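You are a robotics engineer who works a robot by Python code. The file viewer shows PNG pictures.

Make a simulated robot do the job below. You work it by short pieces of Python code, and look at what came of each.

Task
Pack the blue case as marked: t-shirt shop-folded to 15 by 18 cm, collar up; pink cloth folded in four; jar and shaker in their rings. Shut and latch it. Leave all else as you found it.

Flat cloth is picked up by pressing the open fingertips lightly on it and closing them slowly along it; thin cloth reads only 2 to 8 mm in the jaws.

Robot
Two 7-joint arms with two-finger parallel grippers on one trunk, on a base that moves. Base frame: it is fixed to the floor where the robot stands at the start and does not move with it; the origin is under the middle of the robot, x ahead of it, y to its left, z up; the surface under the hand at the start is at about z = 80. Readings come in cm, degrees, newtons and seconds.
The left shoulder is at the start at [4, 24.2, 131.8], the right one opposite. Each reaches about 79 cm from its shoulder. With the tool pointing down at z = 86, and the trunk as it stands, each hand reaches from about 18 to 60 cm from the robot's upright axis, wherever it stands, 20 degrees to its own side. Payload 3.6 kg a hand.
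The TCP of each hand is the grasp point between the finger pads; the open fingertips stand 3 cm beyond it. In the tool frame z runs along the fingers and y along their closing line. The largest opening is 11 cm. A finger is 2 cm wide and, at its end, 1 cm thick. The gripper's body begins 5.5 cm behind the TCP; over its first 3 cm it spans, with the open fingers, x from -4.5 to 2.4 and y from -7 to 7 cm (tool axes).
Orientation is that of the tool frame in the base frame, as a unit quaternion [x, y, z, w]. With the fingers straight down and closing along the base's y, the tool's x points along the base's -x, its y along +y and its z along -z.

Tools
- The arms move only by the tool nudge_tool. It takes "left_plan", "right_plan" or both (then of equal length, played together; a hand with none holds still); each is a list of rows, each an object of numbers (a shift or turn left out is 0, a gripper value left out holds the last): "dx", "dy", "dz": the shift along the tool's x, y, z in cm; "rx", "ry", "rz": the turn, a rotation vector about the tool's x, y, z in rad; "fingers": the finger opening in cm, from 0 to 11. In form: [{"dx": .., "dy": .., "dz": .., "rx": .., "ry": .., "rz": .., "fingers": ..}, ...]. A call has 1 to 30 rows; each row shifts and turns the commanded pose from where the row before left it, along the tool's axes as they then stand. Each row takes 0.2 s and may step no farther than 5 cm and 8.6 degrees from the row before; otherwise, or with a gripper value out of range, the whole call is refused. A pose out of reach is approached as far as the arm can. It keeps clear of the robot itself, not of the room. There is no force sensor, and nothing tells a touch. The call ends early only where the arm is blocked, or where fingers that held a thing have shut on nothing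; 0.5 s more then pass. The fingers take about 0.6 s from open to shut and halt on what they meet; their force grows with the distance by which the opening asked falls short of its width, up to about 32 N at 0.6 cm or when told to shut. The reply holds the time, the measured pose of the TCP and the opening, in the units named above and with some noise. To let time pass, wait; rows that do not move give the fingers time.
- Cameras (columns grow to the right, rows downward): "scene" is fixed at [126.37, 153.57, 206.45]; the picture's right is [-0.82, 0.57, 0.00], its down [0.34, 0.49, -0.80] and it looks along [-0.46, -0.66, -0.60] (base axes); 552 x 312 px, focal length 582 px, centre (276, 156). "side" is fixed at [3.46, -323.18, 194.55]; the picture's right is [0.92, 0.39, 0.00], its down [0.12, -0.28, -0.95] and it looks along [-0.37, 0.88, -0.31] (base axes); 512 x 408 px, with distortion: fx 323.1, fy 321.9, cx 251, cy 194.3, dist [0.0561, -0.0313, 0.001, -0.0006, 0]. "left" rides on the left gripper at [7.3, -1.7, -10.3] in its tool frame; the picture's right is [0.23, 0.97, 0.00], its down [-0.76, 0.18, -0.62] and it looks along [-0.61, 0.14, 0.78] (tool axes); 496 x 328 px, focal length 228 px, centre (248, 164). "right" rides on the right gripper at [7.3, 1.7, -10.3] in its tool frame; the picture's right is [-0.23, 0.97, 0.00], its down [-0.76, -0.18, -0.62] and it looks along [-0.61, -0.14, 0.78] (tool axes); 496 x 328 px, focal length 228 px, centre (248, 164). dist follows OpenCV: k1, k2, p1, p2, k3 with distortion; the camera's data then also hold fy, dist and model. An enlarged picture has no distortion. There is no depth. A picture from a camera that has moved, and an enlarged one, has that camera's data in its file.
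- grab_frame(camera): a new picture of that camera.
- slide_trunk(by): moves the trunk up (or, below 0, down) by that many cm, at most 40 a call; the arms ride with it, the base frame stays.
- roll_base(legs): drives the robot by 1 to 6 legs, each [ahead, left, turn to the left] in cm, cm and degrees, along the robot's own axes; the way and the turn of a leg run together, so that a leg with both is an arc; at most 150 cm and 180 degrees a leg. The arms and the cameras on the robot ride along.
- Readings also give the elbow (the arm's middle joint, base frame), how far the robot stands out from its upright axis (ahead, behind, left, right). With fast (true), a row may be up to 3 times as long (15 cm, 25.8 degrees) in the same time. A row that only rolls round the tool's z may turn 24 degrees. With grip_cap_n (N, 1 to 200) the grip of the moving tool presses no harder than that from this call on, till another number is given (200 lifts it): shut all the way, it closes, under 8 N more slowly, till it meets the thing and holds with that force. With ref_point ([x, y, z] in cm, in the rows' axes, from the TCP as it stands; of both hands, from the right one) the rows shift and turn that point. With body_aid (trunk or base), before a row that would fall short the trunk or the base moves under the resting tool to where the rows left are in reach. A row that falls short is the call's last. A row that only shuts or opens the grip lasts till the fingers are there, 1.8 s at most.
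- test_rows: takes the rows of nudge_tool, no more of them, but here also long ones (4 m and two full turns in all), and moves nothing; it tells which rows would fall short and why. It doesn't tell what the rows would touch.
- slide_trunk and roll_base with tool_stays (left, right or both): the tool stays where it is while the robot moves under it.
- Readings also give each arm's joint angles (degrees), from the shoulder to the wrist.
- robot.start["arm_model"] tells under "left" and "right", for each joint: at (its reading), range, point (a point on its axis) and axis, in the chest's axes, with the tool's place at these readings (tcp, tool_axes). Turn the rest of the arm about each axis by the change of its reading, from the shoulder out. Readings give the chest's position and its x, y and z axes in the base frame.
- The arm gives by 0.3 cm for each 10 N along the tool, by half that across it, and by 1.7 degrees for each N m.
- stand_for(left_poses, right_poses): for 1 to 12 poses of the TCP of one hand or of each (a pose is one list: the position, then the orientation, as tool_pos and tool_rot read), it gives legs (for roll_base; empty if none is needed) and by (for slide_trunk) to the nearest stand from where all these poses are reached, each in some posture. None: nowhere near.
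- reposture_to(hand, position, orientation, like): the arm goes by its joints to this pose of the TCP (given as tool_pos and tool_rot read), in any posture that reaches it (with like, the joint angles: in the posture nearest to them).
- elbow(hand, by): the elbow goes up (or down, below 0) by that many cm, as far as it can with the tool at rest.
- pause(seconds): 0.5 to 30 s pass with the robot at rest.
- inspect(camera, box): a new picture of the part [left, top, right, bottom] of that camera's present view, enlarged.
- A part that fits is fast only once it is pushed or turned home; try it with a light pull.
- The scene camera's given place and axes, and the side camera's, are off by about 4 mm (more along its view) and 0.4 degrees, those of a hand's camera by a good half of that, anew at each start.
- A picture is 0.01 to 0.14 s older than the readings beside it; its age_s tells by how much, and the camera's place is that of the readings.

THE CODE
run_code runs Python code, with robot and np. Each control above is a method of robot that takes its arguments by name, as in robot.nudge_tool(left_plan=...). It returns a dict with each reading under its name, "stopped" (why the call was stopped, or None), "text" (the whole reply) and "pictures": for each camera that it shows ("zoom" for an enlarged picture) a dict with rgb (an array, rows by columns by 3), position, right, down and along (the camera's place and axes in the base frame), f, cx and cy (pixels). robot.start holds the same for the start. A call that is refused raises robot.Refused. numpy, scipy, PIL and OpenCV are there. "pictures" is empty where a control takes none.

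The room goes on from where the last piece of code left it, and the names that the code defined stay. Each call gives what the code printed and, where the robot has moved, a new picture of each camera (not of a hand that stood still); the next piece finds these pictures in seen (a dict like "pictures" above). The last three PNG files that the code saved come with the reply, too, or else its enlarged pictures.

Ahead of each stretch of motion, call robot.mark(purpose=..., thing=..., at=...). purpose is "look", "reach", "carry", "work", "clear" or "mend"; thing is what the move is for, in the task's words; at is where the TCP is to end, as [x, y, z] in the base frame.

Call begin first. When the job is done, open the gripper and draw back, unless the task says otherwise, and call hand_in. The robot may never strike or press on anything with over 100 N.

Request:
begin()

```text
The code runs in /workdir/runs/start0.
clock: 0.0
left_tool_pos: [30.45, 43.07, 94.7]
left_tool_rot: [0.001, 1.0, -0.001, -0.003]
left_width: 11.0
left_joint angles: [-7.8, 73.2, -12.8, 114.8, 91.5, -91.3, 55.2]
left_elbow: [4.9, 53.79, 121.8]
right_tool_pos: [40.99, 0.73, 103.88]
right_tool_rot: [-0.001, 1.0, 0.0, -0.001]
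right_width: 11.0
right_joint angles: [88.6, 10.5, -100.9, 93.3, -123.3, 94.0, -124.5]
right_elbow: [35.0, -27.0, 128.79]
trunk travel left (down, up): [-43.3, 33.0]
robot x, y, heading: [-0.02, 0.14, 0.2]
stands out: [47.0, 27.0, 61.0, 33.0]
chest position: [2.03, 0.04, 131.92]
chest axes: [[0.9985, 0.0, -0.0554], [0.0, 1.0, -0.0002], [0.0554, 0.0002, 0.9985]]
at 0 s; pictures: scene, right, left, side
```

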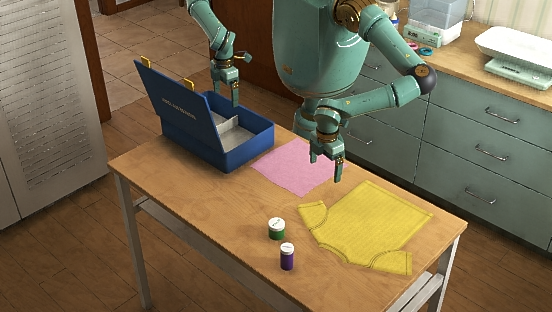

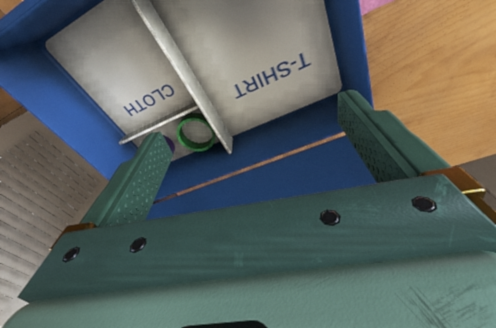

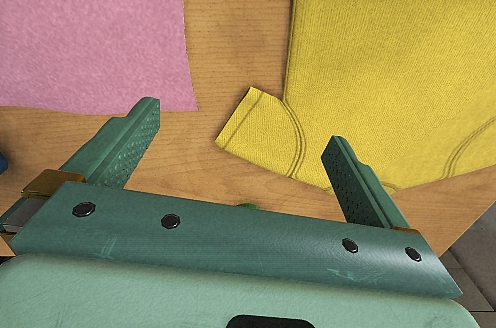

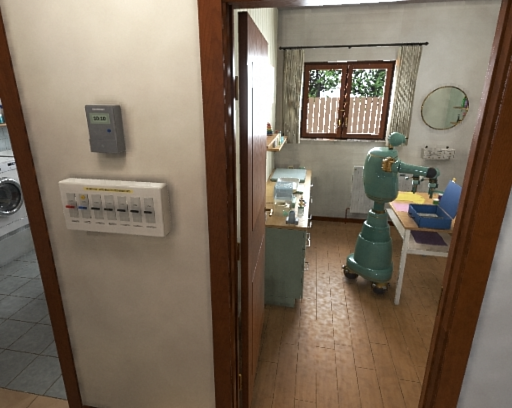

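```python
import json
print(robot.start.keys())
for k,v in robot.start.items():
    if k not in('pictures',): print(k, v)
for c,p in robot.start['pictures'].items():
    print(c,{k:(v if k!='rgb' else v.shape) for k,v in p.items()})
from PIL import Image
def save(p,name): Image.fromarray(np.asarray(p['rgb']).astype('uint8')).save(name)
Z={}
for n,b in dict(case=[120,45,290,180],shirt=[285,165,445,285],cloth=[235,125,355,210]).items():
    r=robot.inspect(camera='scene',box=b); Z[n]=r['pictures']['zoom']; save(Z[n],n+'.png')
    print(n,{k:(v if k!='rgb' else v.shape) for k,v in Z[n].items()})
```

```text
dict_keys(['stopped', 'text', 'clock', 'left_tool_pos', 'left_tool_rot', 'left_width', 'left_joint angles', 'left_elbow', 'right_tool_pos', 'right_tool_rot', 'right_width', 'right_joint angles', 'right_elbow', 'trunk travel left (down, up)', 'robot x, y, heading', 'stands out', 'chest position', 'chest axes', 'pictures', 'arm_model'])
stopped None
text clock: 0.0
left_tool_pos: [30.45, 43.07, 94.7]
left_tool_rot: [0.001, 1.0, -0.001, -0.003]
left_width: 11.0
left_joint angles: [-7.8, 73.2, -12.8, 114.8, 91.5, -91.3, 55.2]
left_elbow: [4.9, 53.79, 121.8]
right_tool_pos: [40.99, 0.73, 103.88]
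right_tool_rot: [-0.001, 1.0, 0.0, -0.001]
right_width: 11.0
right_joint angles: [88.6, 10.5, -100.9, 93.3, -123.3, 94.0, -124.5]
right_elbow: [35.0, -27.0, 128.79]
trunk travel left (down, up): [-43.3, 33.0]
robot x, y, heading: [-0.02, 0.14, 0.2]
stands out: [47.0, 27.0, 61.0, 33.0]
chest position: [2.03, 0.04, 131.92]
chest axes: [[0.9985, 0.0, -0.0554], [0.0, 1.0, -0.0002], [0.0554, 0.0002, 0.9985]]
clock 0.0
left_tool_pos [30.45, 43.07, 94.7]
left_tool_rot [0.001, 1.0, -0.001, -0.003]
left_width 11.0
left_joint angles [-7.8, 73.2, -12.8, 114.8, 91.5, -91.3, 55.2]
left_elbow [4.9, 53.79, 121.8]
right_tool_pos [40.99, 0.73, 103.88]
right_tool_rot [-0.001, 1.0, 0.0, -0.001]
right_width 11.0
right_joint angles [88.6, 10.5, -100.9, 93.3, -123.3, 94.0, -124.5]
right_elbow [35.0, -27.0, 128.79]
trunk travel left (down, up) [-43.3, 33.0]
robot x, y, heading [-0.02, 0.14, 0.2]
stands out [47.0, 27.0, 61.0, 33.0]
chest position [2.03, 0.04, 131.92]
chest axes [[0.9985, 0.0, -0.0554], [0.0, 1.0, -0.0002], [0.0554, 0.0002, 0.9985]]
arm_model {'left': {'at': [-7.8, 73.16, -12.81, 114.77, 91.52, -91.33, 55.21], 'range': [[-66.0, 170.0], [-23.0, 147.0], [-147.0, 147.0], [2.0, 144.0], [-164.0, 164.0], [-164.0, 164.0], [-172.0, 172.0]], 'point': [[1.95, 17.34, 0.03], [1.95, 24.14, 0.03], [1.58, 33.1, -2.66], [3.46, 53.82, -9.92], [12.5, 52.04, -12.85], [29.49, 43.05, -16.58], [29.75, 43.04, -22.08]], 'axis': [[0.0, -1.0, -0.0002], [0.9908, 0.0, -0.1353], [0.0392, -0.9572, 0.2868], [-0.346, -0.2823, -0.8948], [-0.8676, 0.4593, 0.1906], [-0.7352, -0.4928, 0.4655], [-0.0485, 0.0009, 0.9988]], 'slides': [False, False, False, False, False, False, False], 'tcp': [30.41, 43.03, -35.56], 'tool_axes': [[-0.9988, 0.0012, -0.0485], [0.0013, 1.0, -0.0008], [0.0485, -0.0009, -0.9988]]}, 'right':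 {'at': [88.65, 10.46, -100.89, 93.3, -123.31, 93.98, -124.53], 'range': [[-66.0, 170.0], [-23.0, 147.0], [-147.0, 147.0], [2.0, 144.0], [-164.0, 164.0], [-164.0, 164.0], [-172.0, 172.0]], 'point': [[1.95, -17.39, 0.02], [1.95, -24.2, 0.02], [11.15, -25.9, -0.19], [33.13, -27.04, -1.26], [37.1, -18.43, -3.12], [39.39, 0.66, -6.86], [39.68, 0.66, -12.35]], 'axis': [[0.0, -1.0, -0.0002], [-0.0232, 0.0002, -0.9997], [0.9831, -0.1815, -0.0228], [0.057, 0.1855, 0.981], [0.1169, 0.9746, -0.1911], [-0.6862, 0.4901, -0.5375], [0.054, 0.001, -0.9985]], 'slides': [False, False, False, False, False, False, False], 'tcp': [40.41, 0.68, -25.83], 'tool_axes': [[-0.9985, -0.0017, -0.054], [-0.0017, 1.0, 0.0009], [0.054, 0.001, -0.9985]]}}
scene {'position': array([126.37, 153.57, 206.45]), 'right': array([-0.8197,  0.5729,  0.    ]), 'down': array([ 0.3416,  0.4888, -0.8027]), 'along': array([-0.4598, -0.658 , -0.5963]), 'f': 582.2, 'cx': 276.0, 'cy': 156.0, 'age_s': 0.016, 'rgb': (312, 552, 3)}
right {'position': array([ 33.66,   2.39, 114.14]), 'right': array([2.257e-01, 9.742e-01, 7.000e-04]), 'down': array([ 0.7624, -0.177 ,  0.6225]), 'along': array([ 0.6066, -0.1399, -0.7826]), 'f': 228.0, 'cx': 248.0, 'cy': 164.0, 'age_s': 0.043, 'rgb': (328, 496, 3)}
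left {'position': array([ 23.19,  41.36, 105.19]), 'right': array([-2.261e-01,  9.741e-01,  4.000e-04]), 'down': array([0.7656, 0.1775, 0.6184]), 'along': array([ 0.6023,  0.1402, -0.7859]), 'f': 228.0, 'cx': 248.0, 'cy': 164.0, 'age_s': 0.043, 'rgb': (328, 496, 3)}
side {'position': array([   3.46, -323.18,  194.55]), 'right': array([0.9195, 0.3931, 0.    ]), 'down': array([ 0.1199, -0.2805, -0.9523]), 'along': array([-0.3744,  0.8757, -0.3051]), 'f': 323.1, 'cx': 251.0, 'cy': 194.3, 'fy': 321.9, 'dist': array([ 0.0561, -0.0313,  0.001 , -0.0006,  0.    ]), 'model': 'radial', 'age_s': 0.016, 'rgb': (408, 512, 3)}
case {'position': array([126.37, 153.57, 206.45]), 'right': array([-0.8197,  0.5729,  0.    ]), 'down': array([ 0.3416,  0.4888, -0.8027]), 'along': array([-0.4598, -0.658 , -0.5963]), 'f': 1345.5, 'cx': 440.1, 'cy': 256.5, 'age_s': 0.016, 'rgb': (312, 552, 3)}
shirt {'position': array([126.37, 153.57, 206.45]), 'right': array([-0.8197,  0.5729,  0.    ]), 'down': array([ 0.3416,  0.4888, -0.8027]), 'along': array([-0.4598, -0.658 , -0.5963]), 'f': 1513.7, 'cx': 44.6, 'cy': -23.4, 'age_s': 0.016, 'rgb': (312, 552, 3)}
cloth {'position': array([126.37, 153.57, 206.45]), 'right': array([-0.8197,  0.5729,  0.    ]), 'down': array([ 0.3416,  0.4888, -0.8027]), 'along': array([-0.4598, -0.658 , -0.5963]), 'f': 2137.0, 'cx': 206.3, 'cy': 113.8, 'age_s': 0.016, 'rgb': (312, 552, 3)}
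at 0 s; pictures: case.png, shirt.png, cloth.png
```

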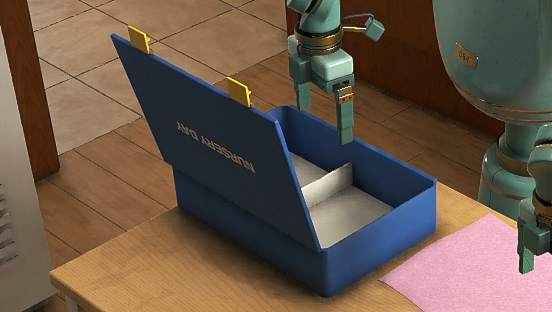

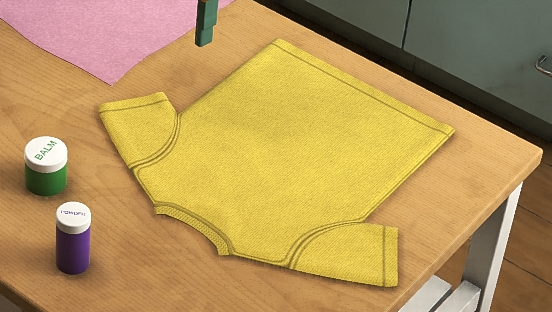

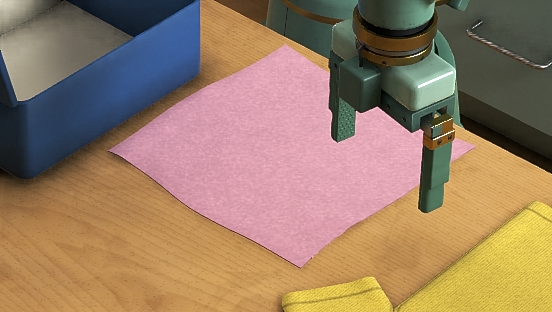

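```python
import cv2
from scipy.spatial.transform import Rotation as Rot
np.set_printoptions(precision=2,suppress=True,linewidth=150)
def ray(p,u,v):
    d=np.array(p['along'])+np.array(p['right'])*(u-p['cx'])/p['f']+np.array(p['down'])*(v-p['cy'])/p.get('fy',p['f'])
    return np.array(p['position'],float),d/np.linalg.norm(d)
def onz(p,u,v,z=80.):
    o,d=ray(p,u,v); return o+d*(z-o[2])/d[2]
def proj(p,X):
    X=np.asarray(X,float)-p['position']; w=X@p['along']
    return np.stack([p['cx']+p['f']*(X@p['right'])/w,p['cy']+p.get('fy',p['f'])*(X@p['down'])/w],-1)
def tri(obs):
    A=np.zeros((3,3));b=np.zeros(3)
    for p,u,v in obs:
        o,d=ray(p,u,v);M=np.eye(3)-np.outer(d,d);A+=M;b+=M@o
    X=np.linalg.solve(A,b)
    return X,[np.round(proj(p,X)-[u,v],1) for p,u,v in obs]
def top(p,xr,yr,z=80.,s=12,name=None,grid=5):
    # picture: up = +x, left = +y
    xs=np.arange(xr[1],xr[0],-1/s);ys=np.arange(yr[1],yr[0],-1/s)
    Y,X=np.meshgrid(ys,xs);P=np.stack([X,Y,np.full_like(X,z)],-1)
    uv=proj(p,P).astype('float32')
    im=cv2.remap(np.asarray(p['rgb']).astype('uint8'),uv[...,0],uv[...,1],cv2.INTER_CUBIC)
    im[((P-p['position'])@p['along'])<=0]=0
    if grid:
        ov=im.copy()
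        for x in range(int(np.ceil(xr[0]/grid))*grid,int(xr[1])+1,grid):
            r=int(round((xr[1]-x)*s));cv2.line(ov,(0,r),(im.shape[1],r),(255,255,255),1)
        for y in range(int(np.ceil(yr[0]/grid))*grid,int(yr[1])+1,grid):
            c=int(round((yr[1]-y)*s));cv2.line(ov,(c,0),(c,im.shape[0]),(255,255,255),1)
        im=cv2.addWeighted(im,.7,ov,.3,0)
        for x in range(int(np.ceil(xr[0]/grid))*grid,int(xr[1])+1,grid):
            cv2.putText(im,str(x),(2,int(round((xr[1]-x)*s))-2),0,.4,(0,255,255),1)
        for y in range(int(np.ceil(yr[0]/grid))*grid,int(yr[1])+1,grid):
            cv2.putText(im,str(y),(int(round((yr[1]-y)*s))+2,12),0,.4,(0,255,255),1)
    if name: Image.fromarray(im).save(name)
    return im
S0=robot.start['pictures']
top(S0['scene'],(10,90),(-50,90),80,8,'t0.png')
top(S0['left'],(15,70),(10,85),80,12,'t1.png')
top(Z['shirt'],(15,75),(30,90),80,14,'t2.png')
```

```text
at 0 s; pictures: t0.png, t1.png, t2.png
```

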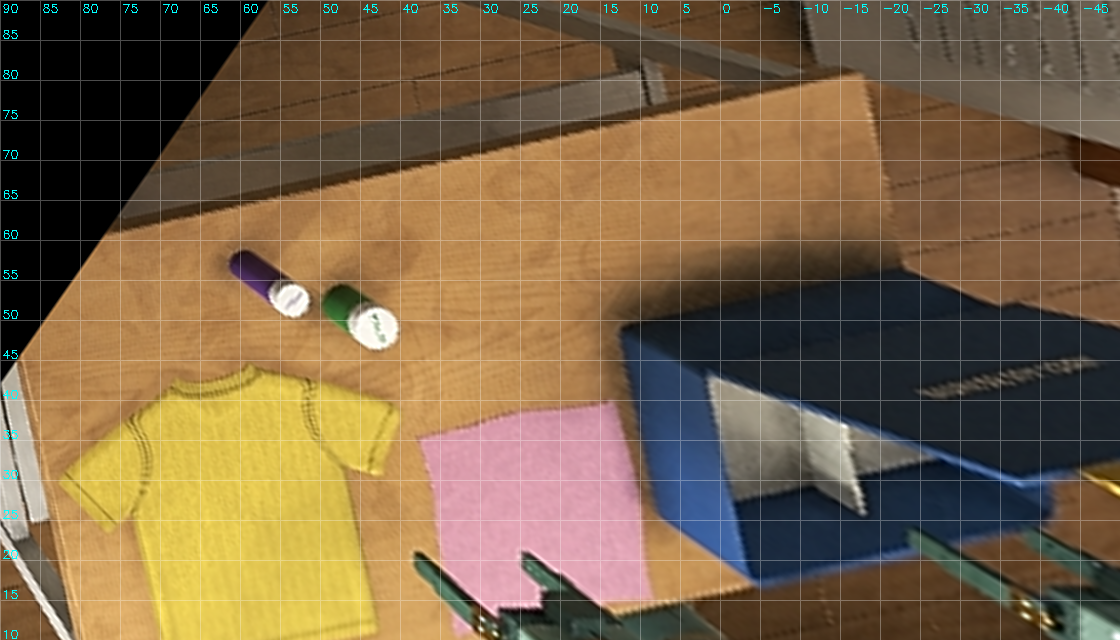

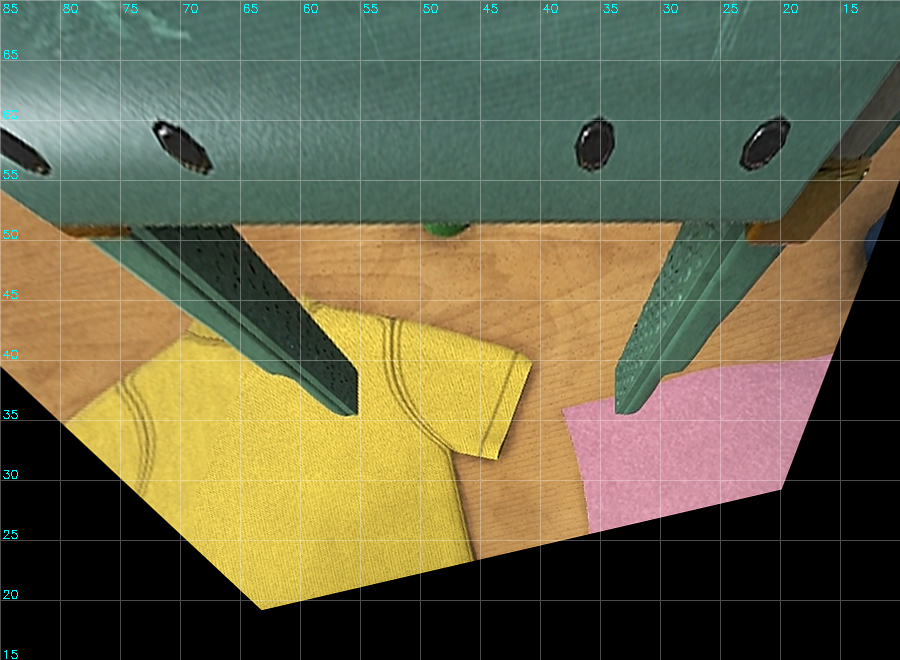

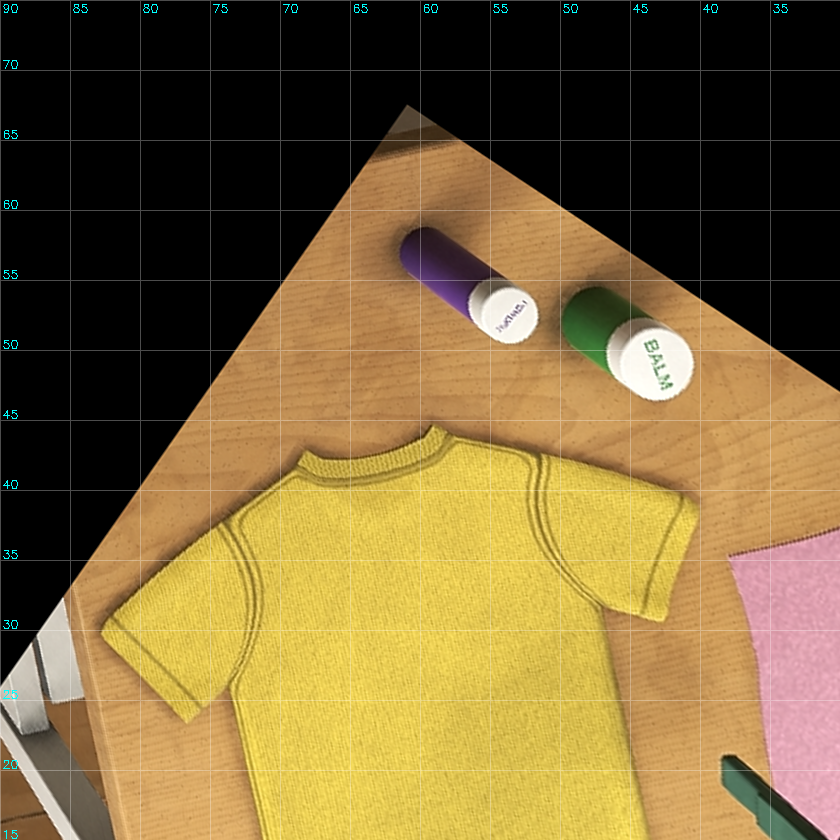

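```python
def zoom(cam,box,name=None,up=1):
    p=robot.inspect(camera=cam,box=box)['pictures']['zoom']
    if name:
        im=Image.fromarray(np.asarray(p['rgb']).astype('uint8'))
        if up!=1: im=im.resize((int(im.width*up),int(im.height*up)),Image.LANCZOS)
        im.save(name)
    return p
Z['collar']=zoom('scene',[300,220,392,272],'a.png',2)
Z['caseR']=zoom('right',[30,0,370,220],'b.png',2)
Z['side']=zoom('side',[380,160,470,240],'c.png',2)
```

```text
at 0 s; pictures: a.png, b.png, c.png
```

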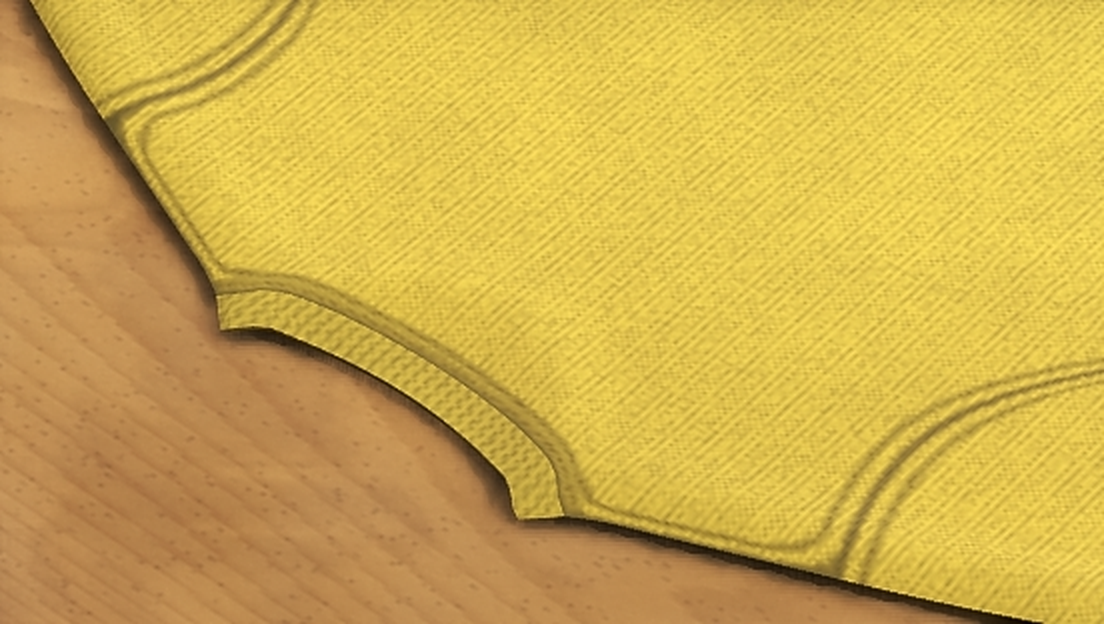

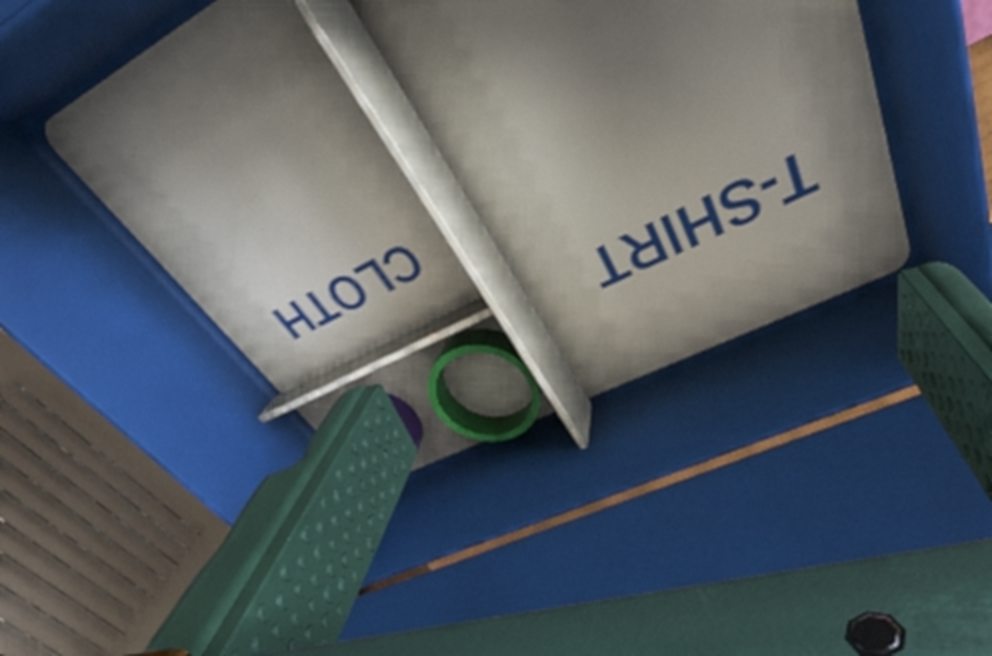

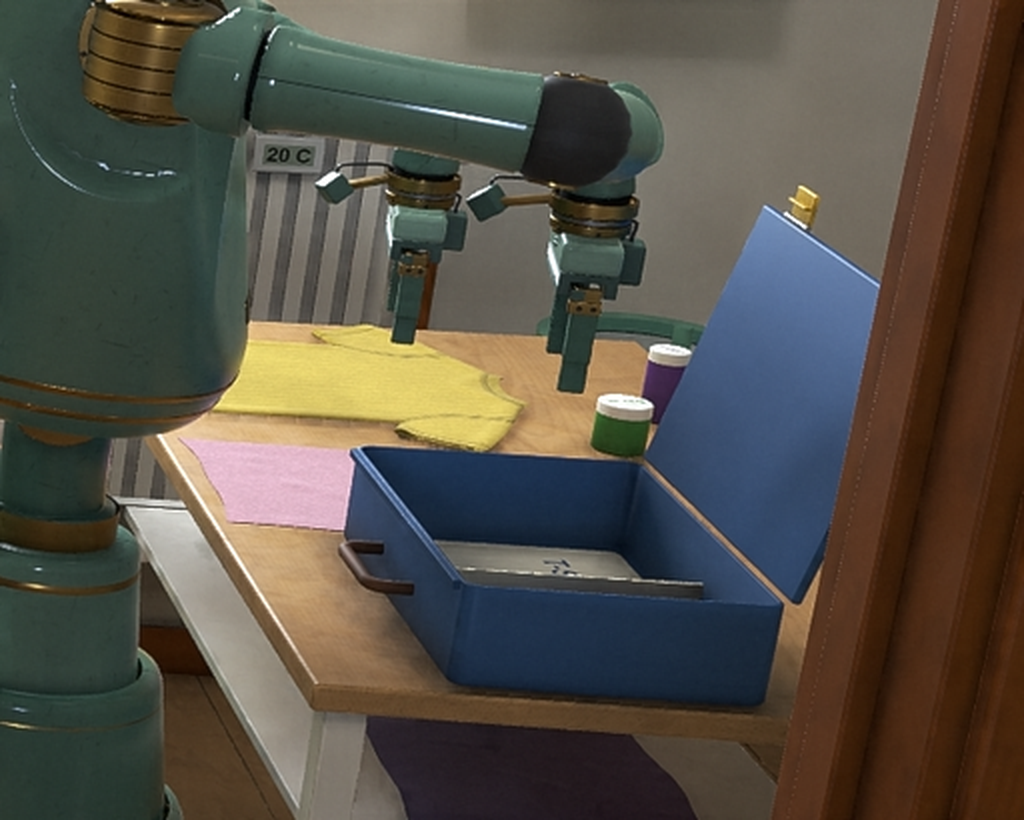

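```python
Z['latch']=zoom('scene',[125,48,217,100],'a.png',2)
Z['case2']=zoom('scene',[150,80,290,180],'b.png',2)
Z['side2']=zoom('side',[400,170,470,235],'c.png',2)
```

```text
at 0 s; pictures: a.png, b.png, c.png
```

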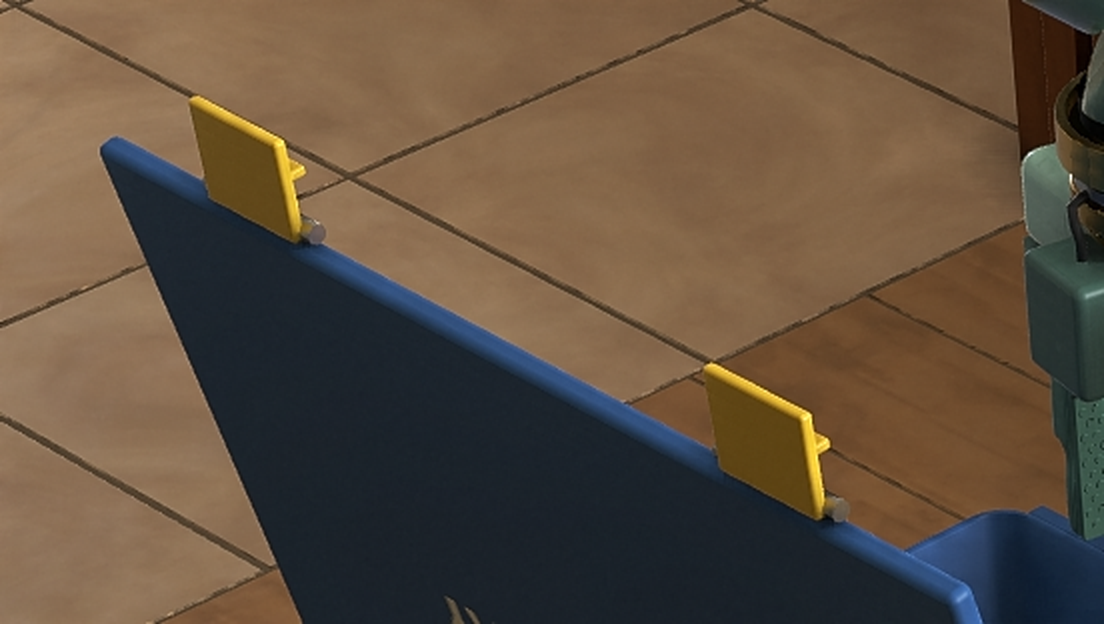

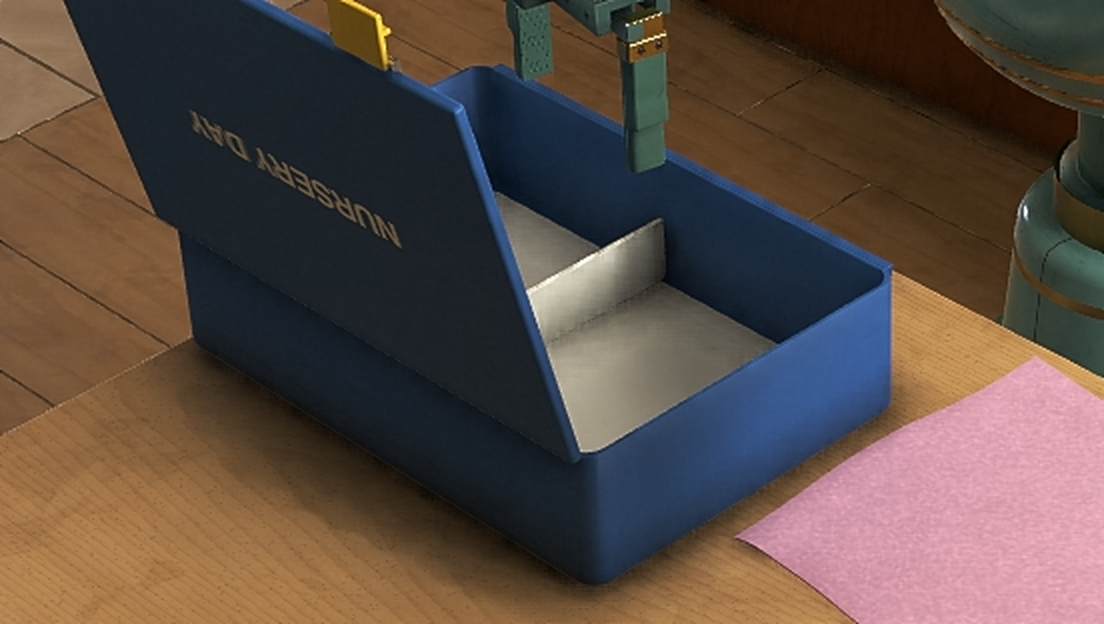

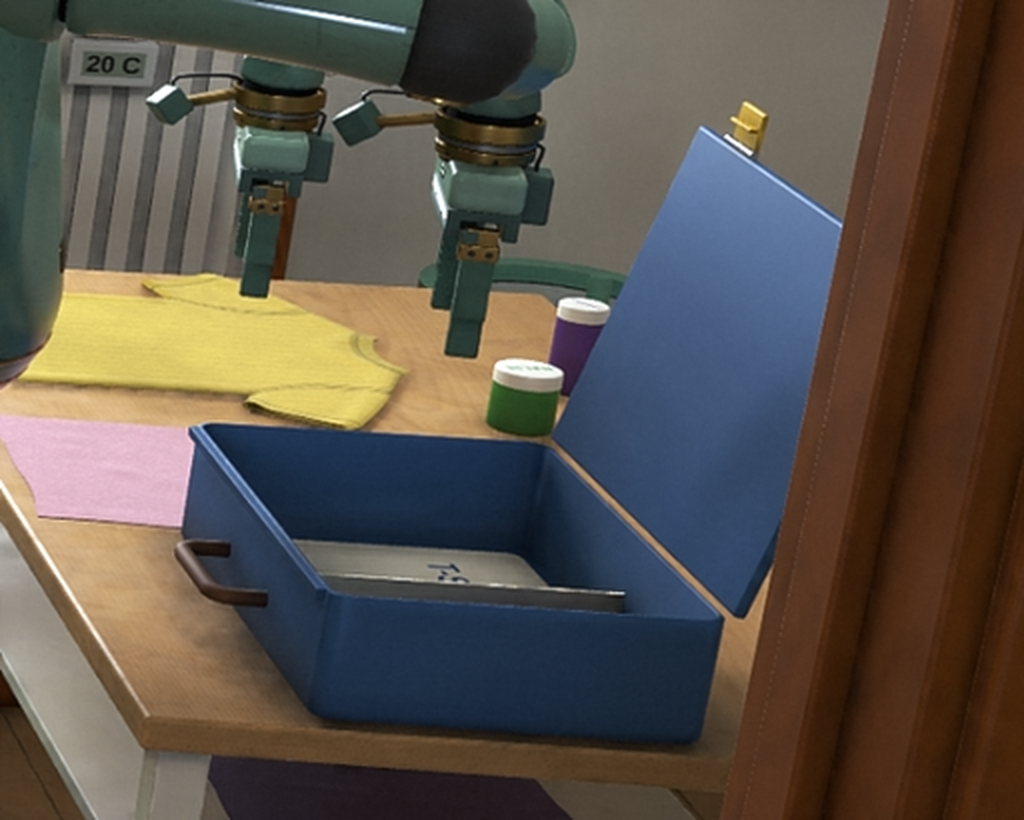

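```python
c2=Z['case2'];s2=Z['side2'];cr=Z['caseR']
def T2(*obs): return tri([(p,(u+.5)/2-.5,(v+.5)/2-.5) for p,u,v in obs])
for n,o in dict(FLlip=[(c2,892,268),(s2,190,430)],FRlip=[(c2,503,66),(s2,320,590)],BLtop=[(c2,597,455),(s2,549,443)],lidTL=[(c2,464,109),(s2,701,128)],pink=[(c2,1036,357),(s2,38,517)]).items():
    print(n,*T2(*o))
sh=Z['shirt']
print('jar top',tri([(sh,46,151),(s2,264,183.5)]))
print('shaker top',tri([(sh,73,213),(s2,291.5,151.5)]))
L=S0['left']
print('sleeve tip', tri([(sh,100,105),(L,215.5,142)]))
print('sleeve tip2', tri([(sh,163,93),(L,251,87)]))
print('pink corner', tri([(Z['cloth'],302,267),(L,199,110)]))
print('armpit', tri([(sh,179,113),(L,283,100)]))
top(S0['right'],(20,65),(-35,20),80.6,14,'a.png')
top(Z['cloth'],(5,45),(5,45),80.,18,'b.png')
top(Z['shirt'],(0,50),(35,90),80.4,16,'c.png')
```

```text
FLlip [26.01  8.43 90.07] [array([-2.7,  1.7]), array([-2.2, -1.5])]
FRlip [ 33.13 -24.57  90.16] [array([-3.4,  1.8]), array([-3.4, -1.9])]
BLtop [50.35 14.89 90.51] [array([-6.9,  3.5]), array([-5.6, -2.7])]
lidTL [ 56.93  16.42 115.29] [array([-3.8,  1.9]), array([-2.9, -1.3])]
pink [16.49 10.06 80.96] [array([-2.2,  1.4]), array([-1.8, -1.3])]
jar top (array([53.15, 48.63, 86.18]), [array([-2.3,  1.2]), array([-1.9, -0.9])])
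shaker top (array([57.94, 60.55, 88.85]), [array([-2.4,  1.2]), array([-1.8, -0.8])])
sleeve tip (array([39.28, 40.94, 80.87]), [array([-0.4, -0.3]), array([ 0.4, -0.2])])
sleeve tip2 (array([31.46, 43.68, 80.9 ]), [array([-0.6, -0.2]), array([ 0.6, -0.3])])
pink corner (array([35.53, 38.49, 80.58]), [array([-0.9, -0.6]), array([ 0.7, -0.3])])
armpit (array([32.09, 47.57, 80.71]), [array([-1.2, -0.3]), array([ 1.1, -0.6])])
at 0 s; pictures: a.png, b.png, c.png
```

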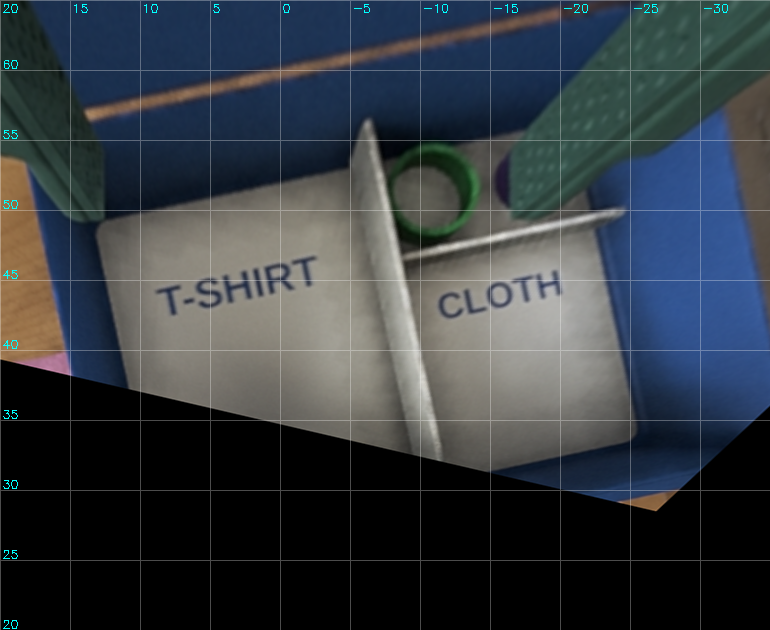

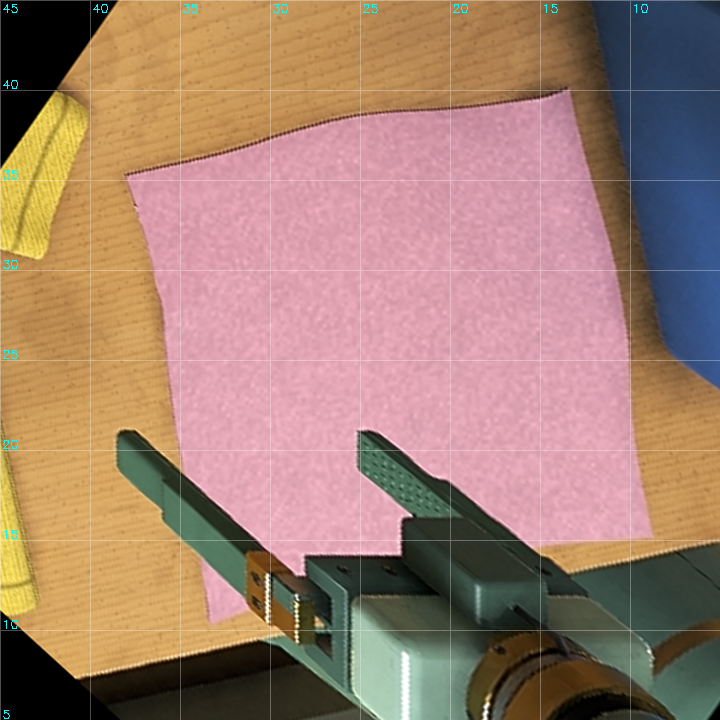

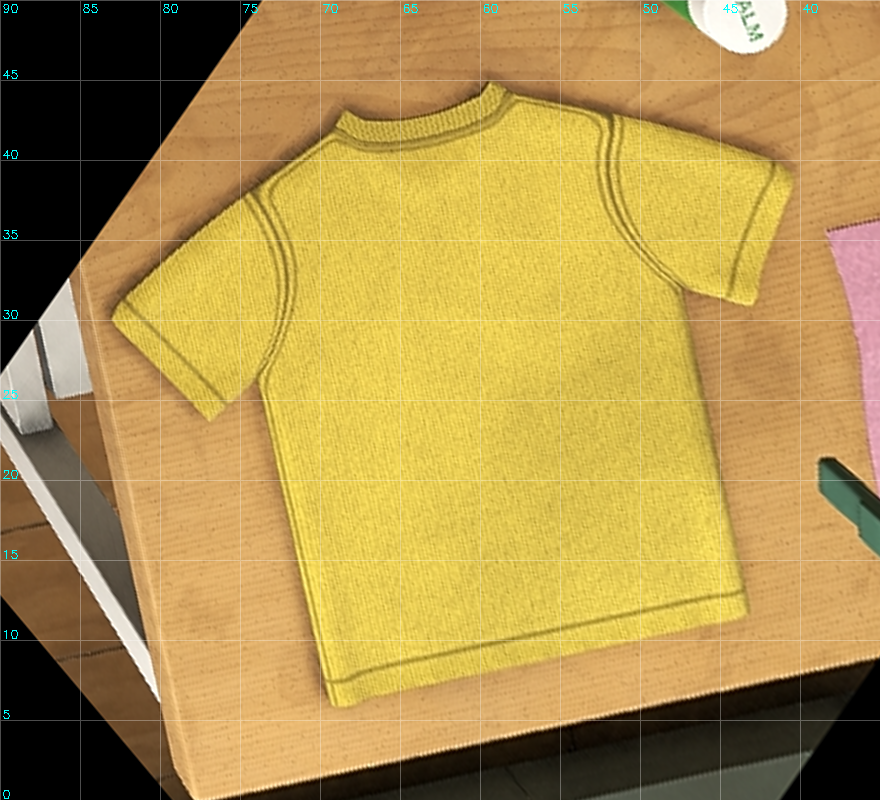

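```python
Z['base']=zoom('side',[290,190,460,325],'a.png',2)
Z['legs']=zoom('scene',[330,170,552,312],'b.png',2)
TH=np.radians(11.8);U=np.array([np.cos(TH),np.sin(TH),0]);V=np.array([-np.sin(TH),np.cos(TH),0]);W=np.array([0,0,1.])
RT=np.stack([U,V,W],1)
def B(u,v,z): return u*U+v*V+z*W
def Tt(X): return np.asarray(X,float)@RT
def tp(p):
    q=dict(p)
    for k in('position','right','down','along'): q[k]=Tt(p[k])
    return q
top(tp(S0['scene']),(-100,90),(-60,130),80.4,5,'c.png',10)
```

```text
at 0 s; pictures: a.png, b.png, c.png
```

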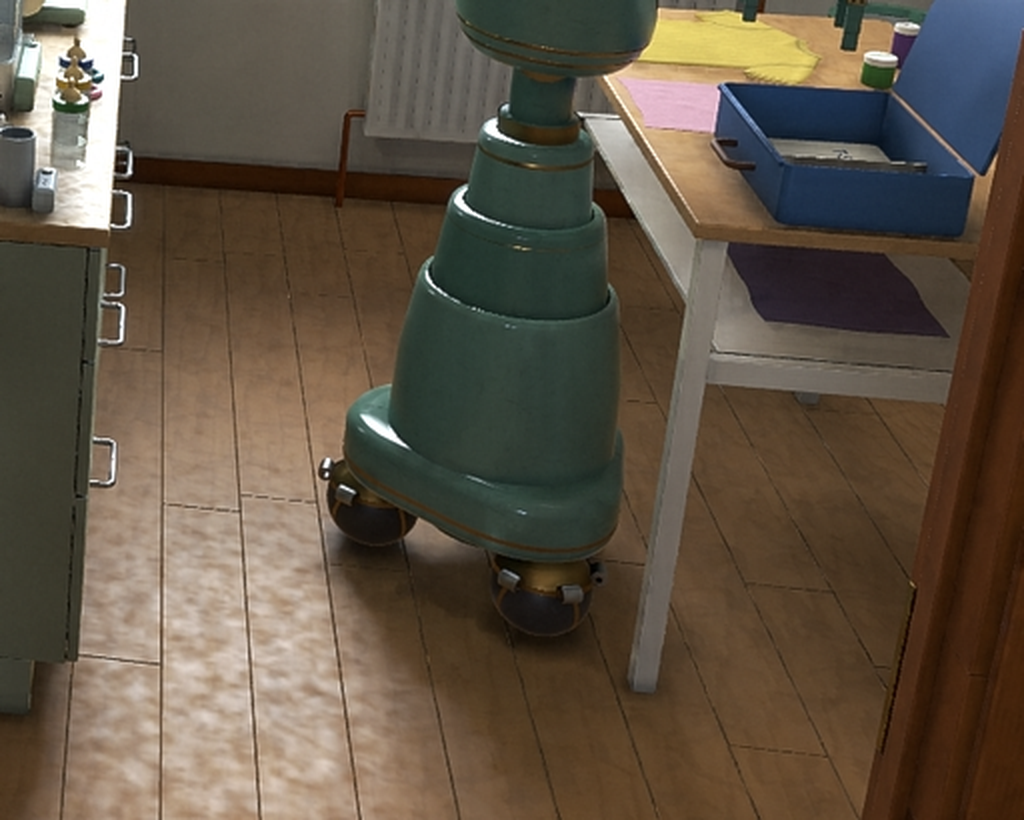

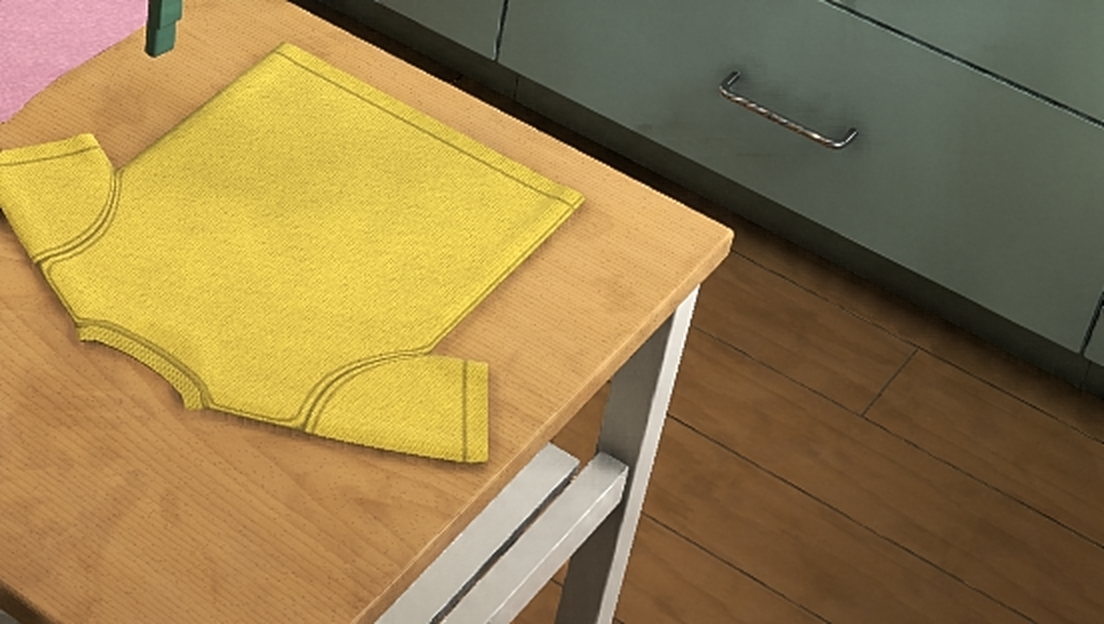

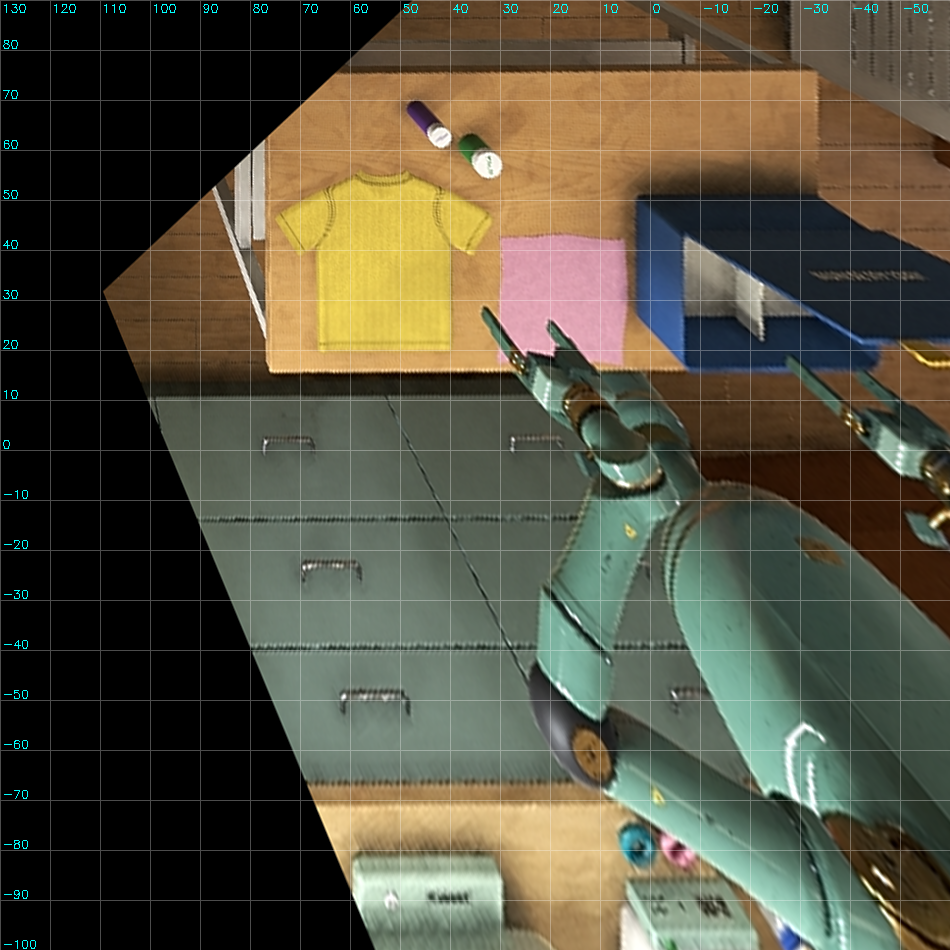

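```python
AM=robot.start['arm_model']
def fk(hand,q):
    m=AM[hand];R=np.eye(3);t=np.zeros(3);pts=[]
    for i in range(7):
        p=np.array(m['point'][i]);a=np.array(m['axis'][i]);a=a/np.linalg.norm(a)
        pts.append(R@p+t)
        Ri=Rot.from_rotvec(a*np.radians(q[i]-m['at'][i])).as_matrix()
        t=R@(p-Ri@p)+t;R=R@Ri
    return R@np.array(m['tcp'])+t,R@np.array(m['tool_axes']).T,np.array(pts)
R0=np.array([[-1,0,0],[0,1,0],[0,0,-1.]])
def ori(yaw=0,tu=0,tv=0):
    "tool frame in table axes: yaw about up, then lean of the hand's body toward +u (tu) and toward +v (tv), deg"
    return Rot.from_rotvec(np.radians([-tv,tu,0])).as_matrix()@Rot.from_euler('z',yaw,degrees=True).as_matrix()@R0
def pose(p,R): return [float(x) for x in list(RT@np.array(p,float))+list(Rot.from_matrix(RT@R).as_quat())]
sb=tp(Z['base'])
for n,(u,v) in dict(wall1=(130,183),wall2=(620,218),rad=(340,205),cab=(80,660),cab2=(122,200),leg=(643,692)).items(): print(n,onz(sb,u/2,v/2,0))
sd=Z['side']
def ony(p,u,v,y):
    o,d=ray(p,u,v);return o+d*(y-o[1])/d[1]
for n,(u,v) in dict(chestfront=(247,330),chestbot=(80,437),chestfrontlow=(215,405),colfront=(107,470),cone=(165,700)).items(): print(n,ony(sd,u/2,v/2,0))
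Lp=[pose([45,72,83.4],ori()),pose([45,60,94],ori(tv=-15)),pose([45,48,84.5],ori(tv=-40)),pose([45,34,83.4],ori()),pose([45,58.5,84.5],ori(tv=40))]
Rp=[pose([22,65,83.4],ori()),pose([22,61,87],ori(tv=-15)),pose([22,55,84.5],ori(tv=-40)),pose([22,42,83.4],ori()),pose([22,52,84.5],ori(tv=40))]
r=robot.stand_for(left_poses=Lp,right_poses=Rp);print(r)
```

```text
wall1 [-63.67 166.64   0.  ]
wall2 [ 56.11 167.4    0.  ]
rad [-11.4  162.27   0.  ]
cab [-66.6  -40.34   0.  ]
cab2 [-65.38 154.74   0.  ]
leg [ 20.73 -31.22   0.  ]
chestfront [ 15.67   0.   102.98]
chestbot [ 2.69  0.   90.76]
chestfrontlow [13.88  0.   95.45]
colfront [ 5.41  0.   87.83]
cone [13.19  0.   65.53]
{'stopped': None, 'text': 'legs: [[-22.5, 90.0, 0.0], [0.0, 0.0, -60.0]]\nby: -30.0', 'legs': [[-22.5, 90.0, 0.0], [0.0, 0.0, -60.0]], 'by': -30.0, 'pictures': {}}
at 0 s; pictures: scene, side
```

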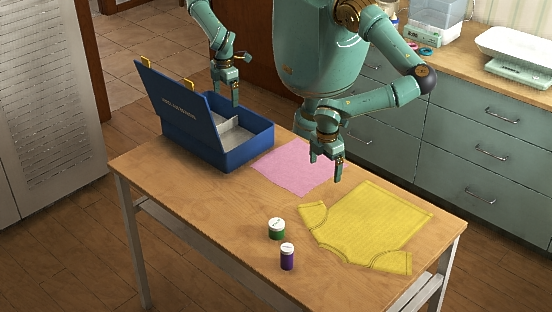

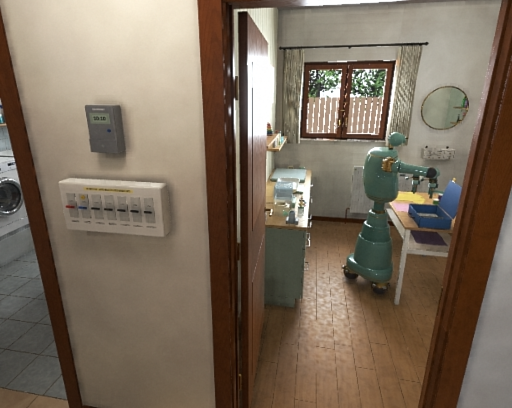

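```python
from scipy.optimize import least_squares
import time
for h in AM:
    m=AM[h];m['P']=np.array(m['point']);A=np.array(m['axis']);m['A']=A/np.linalg.norm(A,axis=1)[:,None]
    m['K']=[np.array([[0,-a[2],a[1]],[a[2],0,-a[0]],[-a[1],a[0],0]]) for a in m['A']]
    m['Rt']=Rot.from_matrix(np.array(m['tool_axes']).T).as_matrix();m['lo']=np.array(m['range'])[:,0];m['hi']=np.array(m['range'])[:,1]
def fkj(hand,q):
    m=AM[hand];R=np.eye(3);t=np.zeros(3);pts=[];ax=[]
    for i in range(7):
        p=m['P'][i];K=m['K'][i];th=np.radians(q[i]-m['at'][i])
        pts.append(R@p+t);ax.append(R@m['A'][i])
        Ri=np.eye(3)+np.sin(th)*K+(1-np.cos(th))*K@K
        t=R@(p-Ri@p)+t;R=R@Ri
    return R@np.array(m['tcp'])+t,R@m['Rt'],np.array(pts),np.array(ax)
def ik(hand,p,R,q,it=40):
    m=AM[hand];q=np.array(q,float)
    for k in range(it):
        x,Rc,pts,ax=fkj(hand,q)
        e=np.r_[p-x,20*Rot.from_matrix(R@Rc.T).as_rotvec()]
        if np.linalg.norm(e)<.03:break
        J=np.r_[np.cross(ax,x-pts).T,20*ax.T]
        free=np.ones(7,bool)
        for _ in range(2):
            Jf=J*free;d=np.degrees(Jf.T@np.linalg.solve(Jf@Jf.T+1.*np.eye(6),e))
            bad=((q+d>m['hi']-2)&(d>0))|((q+d<m['lo']+2)&(d<0))
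            if not bad.any():break
            free&=~bad
        d*=min(1,15/max(1e-9,abs(d).max()));q=np.clip(q+d,m['lo']+2,m['hi']-2)
    return q,np.linalg.norm(e),pts
def chest(st):
    u,v,hd,dz=st
    Rz=Rot.from_euler('z',hd,degrees=True).as_matrix()
    return np.array([u,v,0])+Rz@np.array([2.03,0,131.9+dz]),Rz@np.array(robot.start['chest axes']).T
def check(st,hand,path,q=None,pr=False):
    c,Rc=chest(st);q=AM[hand]['at'] if q is None else q;out=[]
    for p,R in path:
        q,e,pts=ik(hand,Rc.T@(np.array(p)-c),Rc.T@R,q,80)
        cam=Rc.T@(np.array(p)+R@[7.3,0,-10.3]-c)
        fa=min(np.hypot(*(pts[3]+(pts[5]-pts[3])*s)[:2]) for s in np.linspace(0,1,6))
        out.append((e,q[3],min((q-AM[hand]['lo']).min(),(AM[hand]['hi']-q).min()),np.hypot(*cam[:2]),fa))
        if pr: print(hand,np.array(p),q.round(),np.array(out[-1]),'elbow',c+Rc@pts[3])
    return np.array(out)
def sidepaths(yaw):
    far=[([45,72,83.4],ori(yaw)),([45,60,94],ori(yaw,tv=-15)),([45,48,84.5],ori(yaw,tv=-40)),([45,34,83.4],ori(yaw)),([45,46,94],ori(yaw,tv=15)),([45,58.5,84.5],ori(yaw,tv=40))]
    near=[([22,65,83.4],ori(yaw)),([22,61,87],ori(yaw,tv=-15)),([22,55,84.5],ori(yaw,tv=-40)),([22,42,83.4],ori(yaw)),([22,46,87],ori(yaw,tv=15)),([22,52,84.5],ori(yaw,tv=40))]
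    return far,near
far,near=sidepaths(0)
for st in [(-4,45,0,-15),(-4,50,-10,-15),(-4,55,-20,-15),(-4,60,-25,-20),(-4,65,-30,-20),(-4,75,-45,-20),(-3,85,-55,-20),(-3.6,92.7,-72,-30),(34,97,-90,-20)]:
    a=check(st,'left',far);b=check(st,'right',near)
    print(st,'L err %.1f elb %.0f lim %.0f cam %.0f fa %.0f'%(a[:,0].max(),*a[:,1:].min(0)),'| R err %.1f elb %.0f lim %.0f cam %.0f fa %.0f'%(b[:,0].max(),*b[:,1:].min(0)))
```

```text
(-4, 45, 0, -15) L err 0.0 elb 36 lim 3 cam 40 fa 31 | R err 10.3 elb 94 lim 2 cam 18 fa 25
(-4, 50, -10, -15) L err 0.0 elb 40 lim 6 cam 40 fa 32 | R err 10.4 elb 103 lim 2 cam 18 fa 23
(-4, 55, -20, -15) L err 0.0 elb 43 lim 7 cam 41 fa 34 | R err 12.7 elb 88 lim 2 cam 18 fa 23
(-4, 60, -25, -20) L err 18.0 elb 36 lim 3 cam 40 fa 34 | R err 0.0 elb 95 lim 2 cam 18 fa 24
(-4, 65, -30, -20) L err 22.5 elb 17 lim 5 cam 41 fa 33 | R err 0.0 elb 100 lim 5 cam 18 fa 24
(-4, 75, -45, -20) L err 21.9 elb 20 lim 12 cam 41 fa 37 | R err 3.7 elb 99 lim 5 cam 20 fa 26
(-3, 85, -55, -20) L err 6.8 elb 40 lim 13 cam 42 fa 42 | R err 15.1 elb 91 lim 3 cam 26 fa 30
(-3.6, 92.7, -72, -30) L err 6.6 elb 44 lim 3 cam 45 fa 46 | R err 19.4 elb 93 lim 2 cam 32 fa 21
(34, 97, -90, -20) L err 27.1 elb 4 lim 2 cam 24 fa 31 | R err 18.6 elb 103 lim 2 cam 36 fa 28
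at 0 s; pictures: none, as the robot has not moved
```

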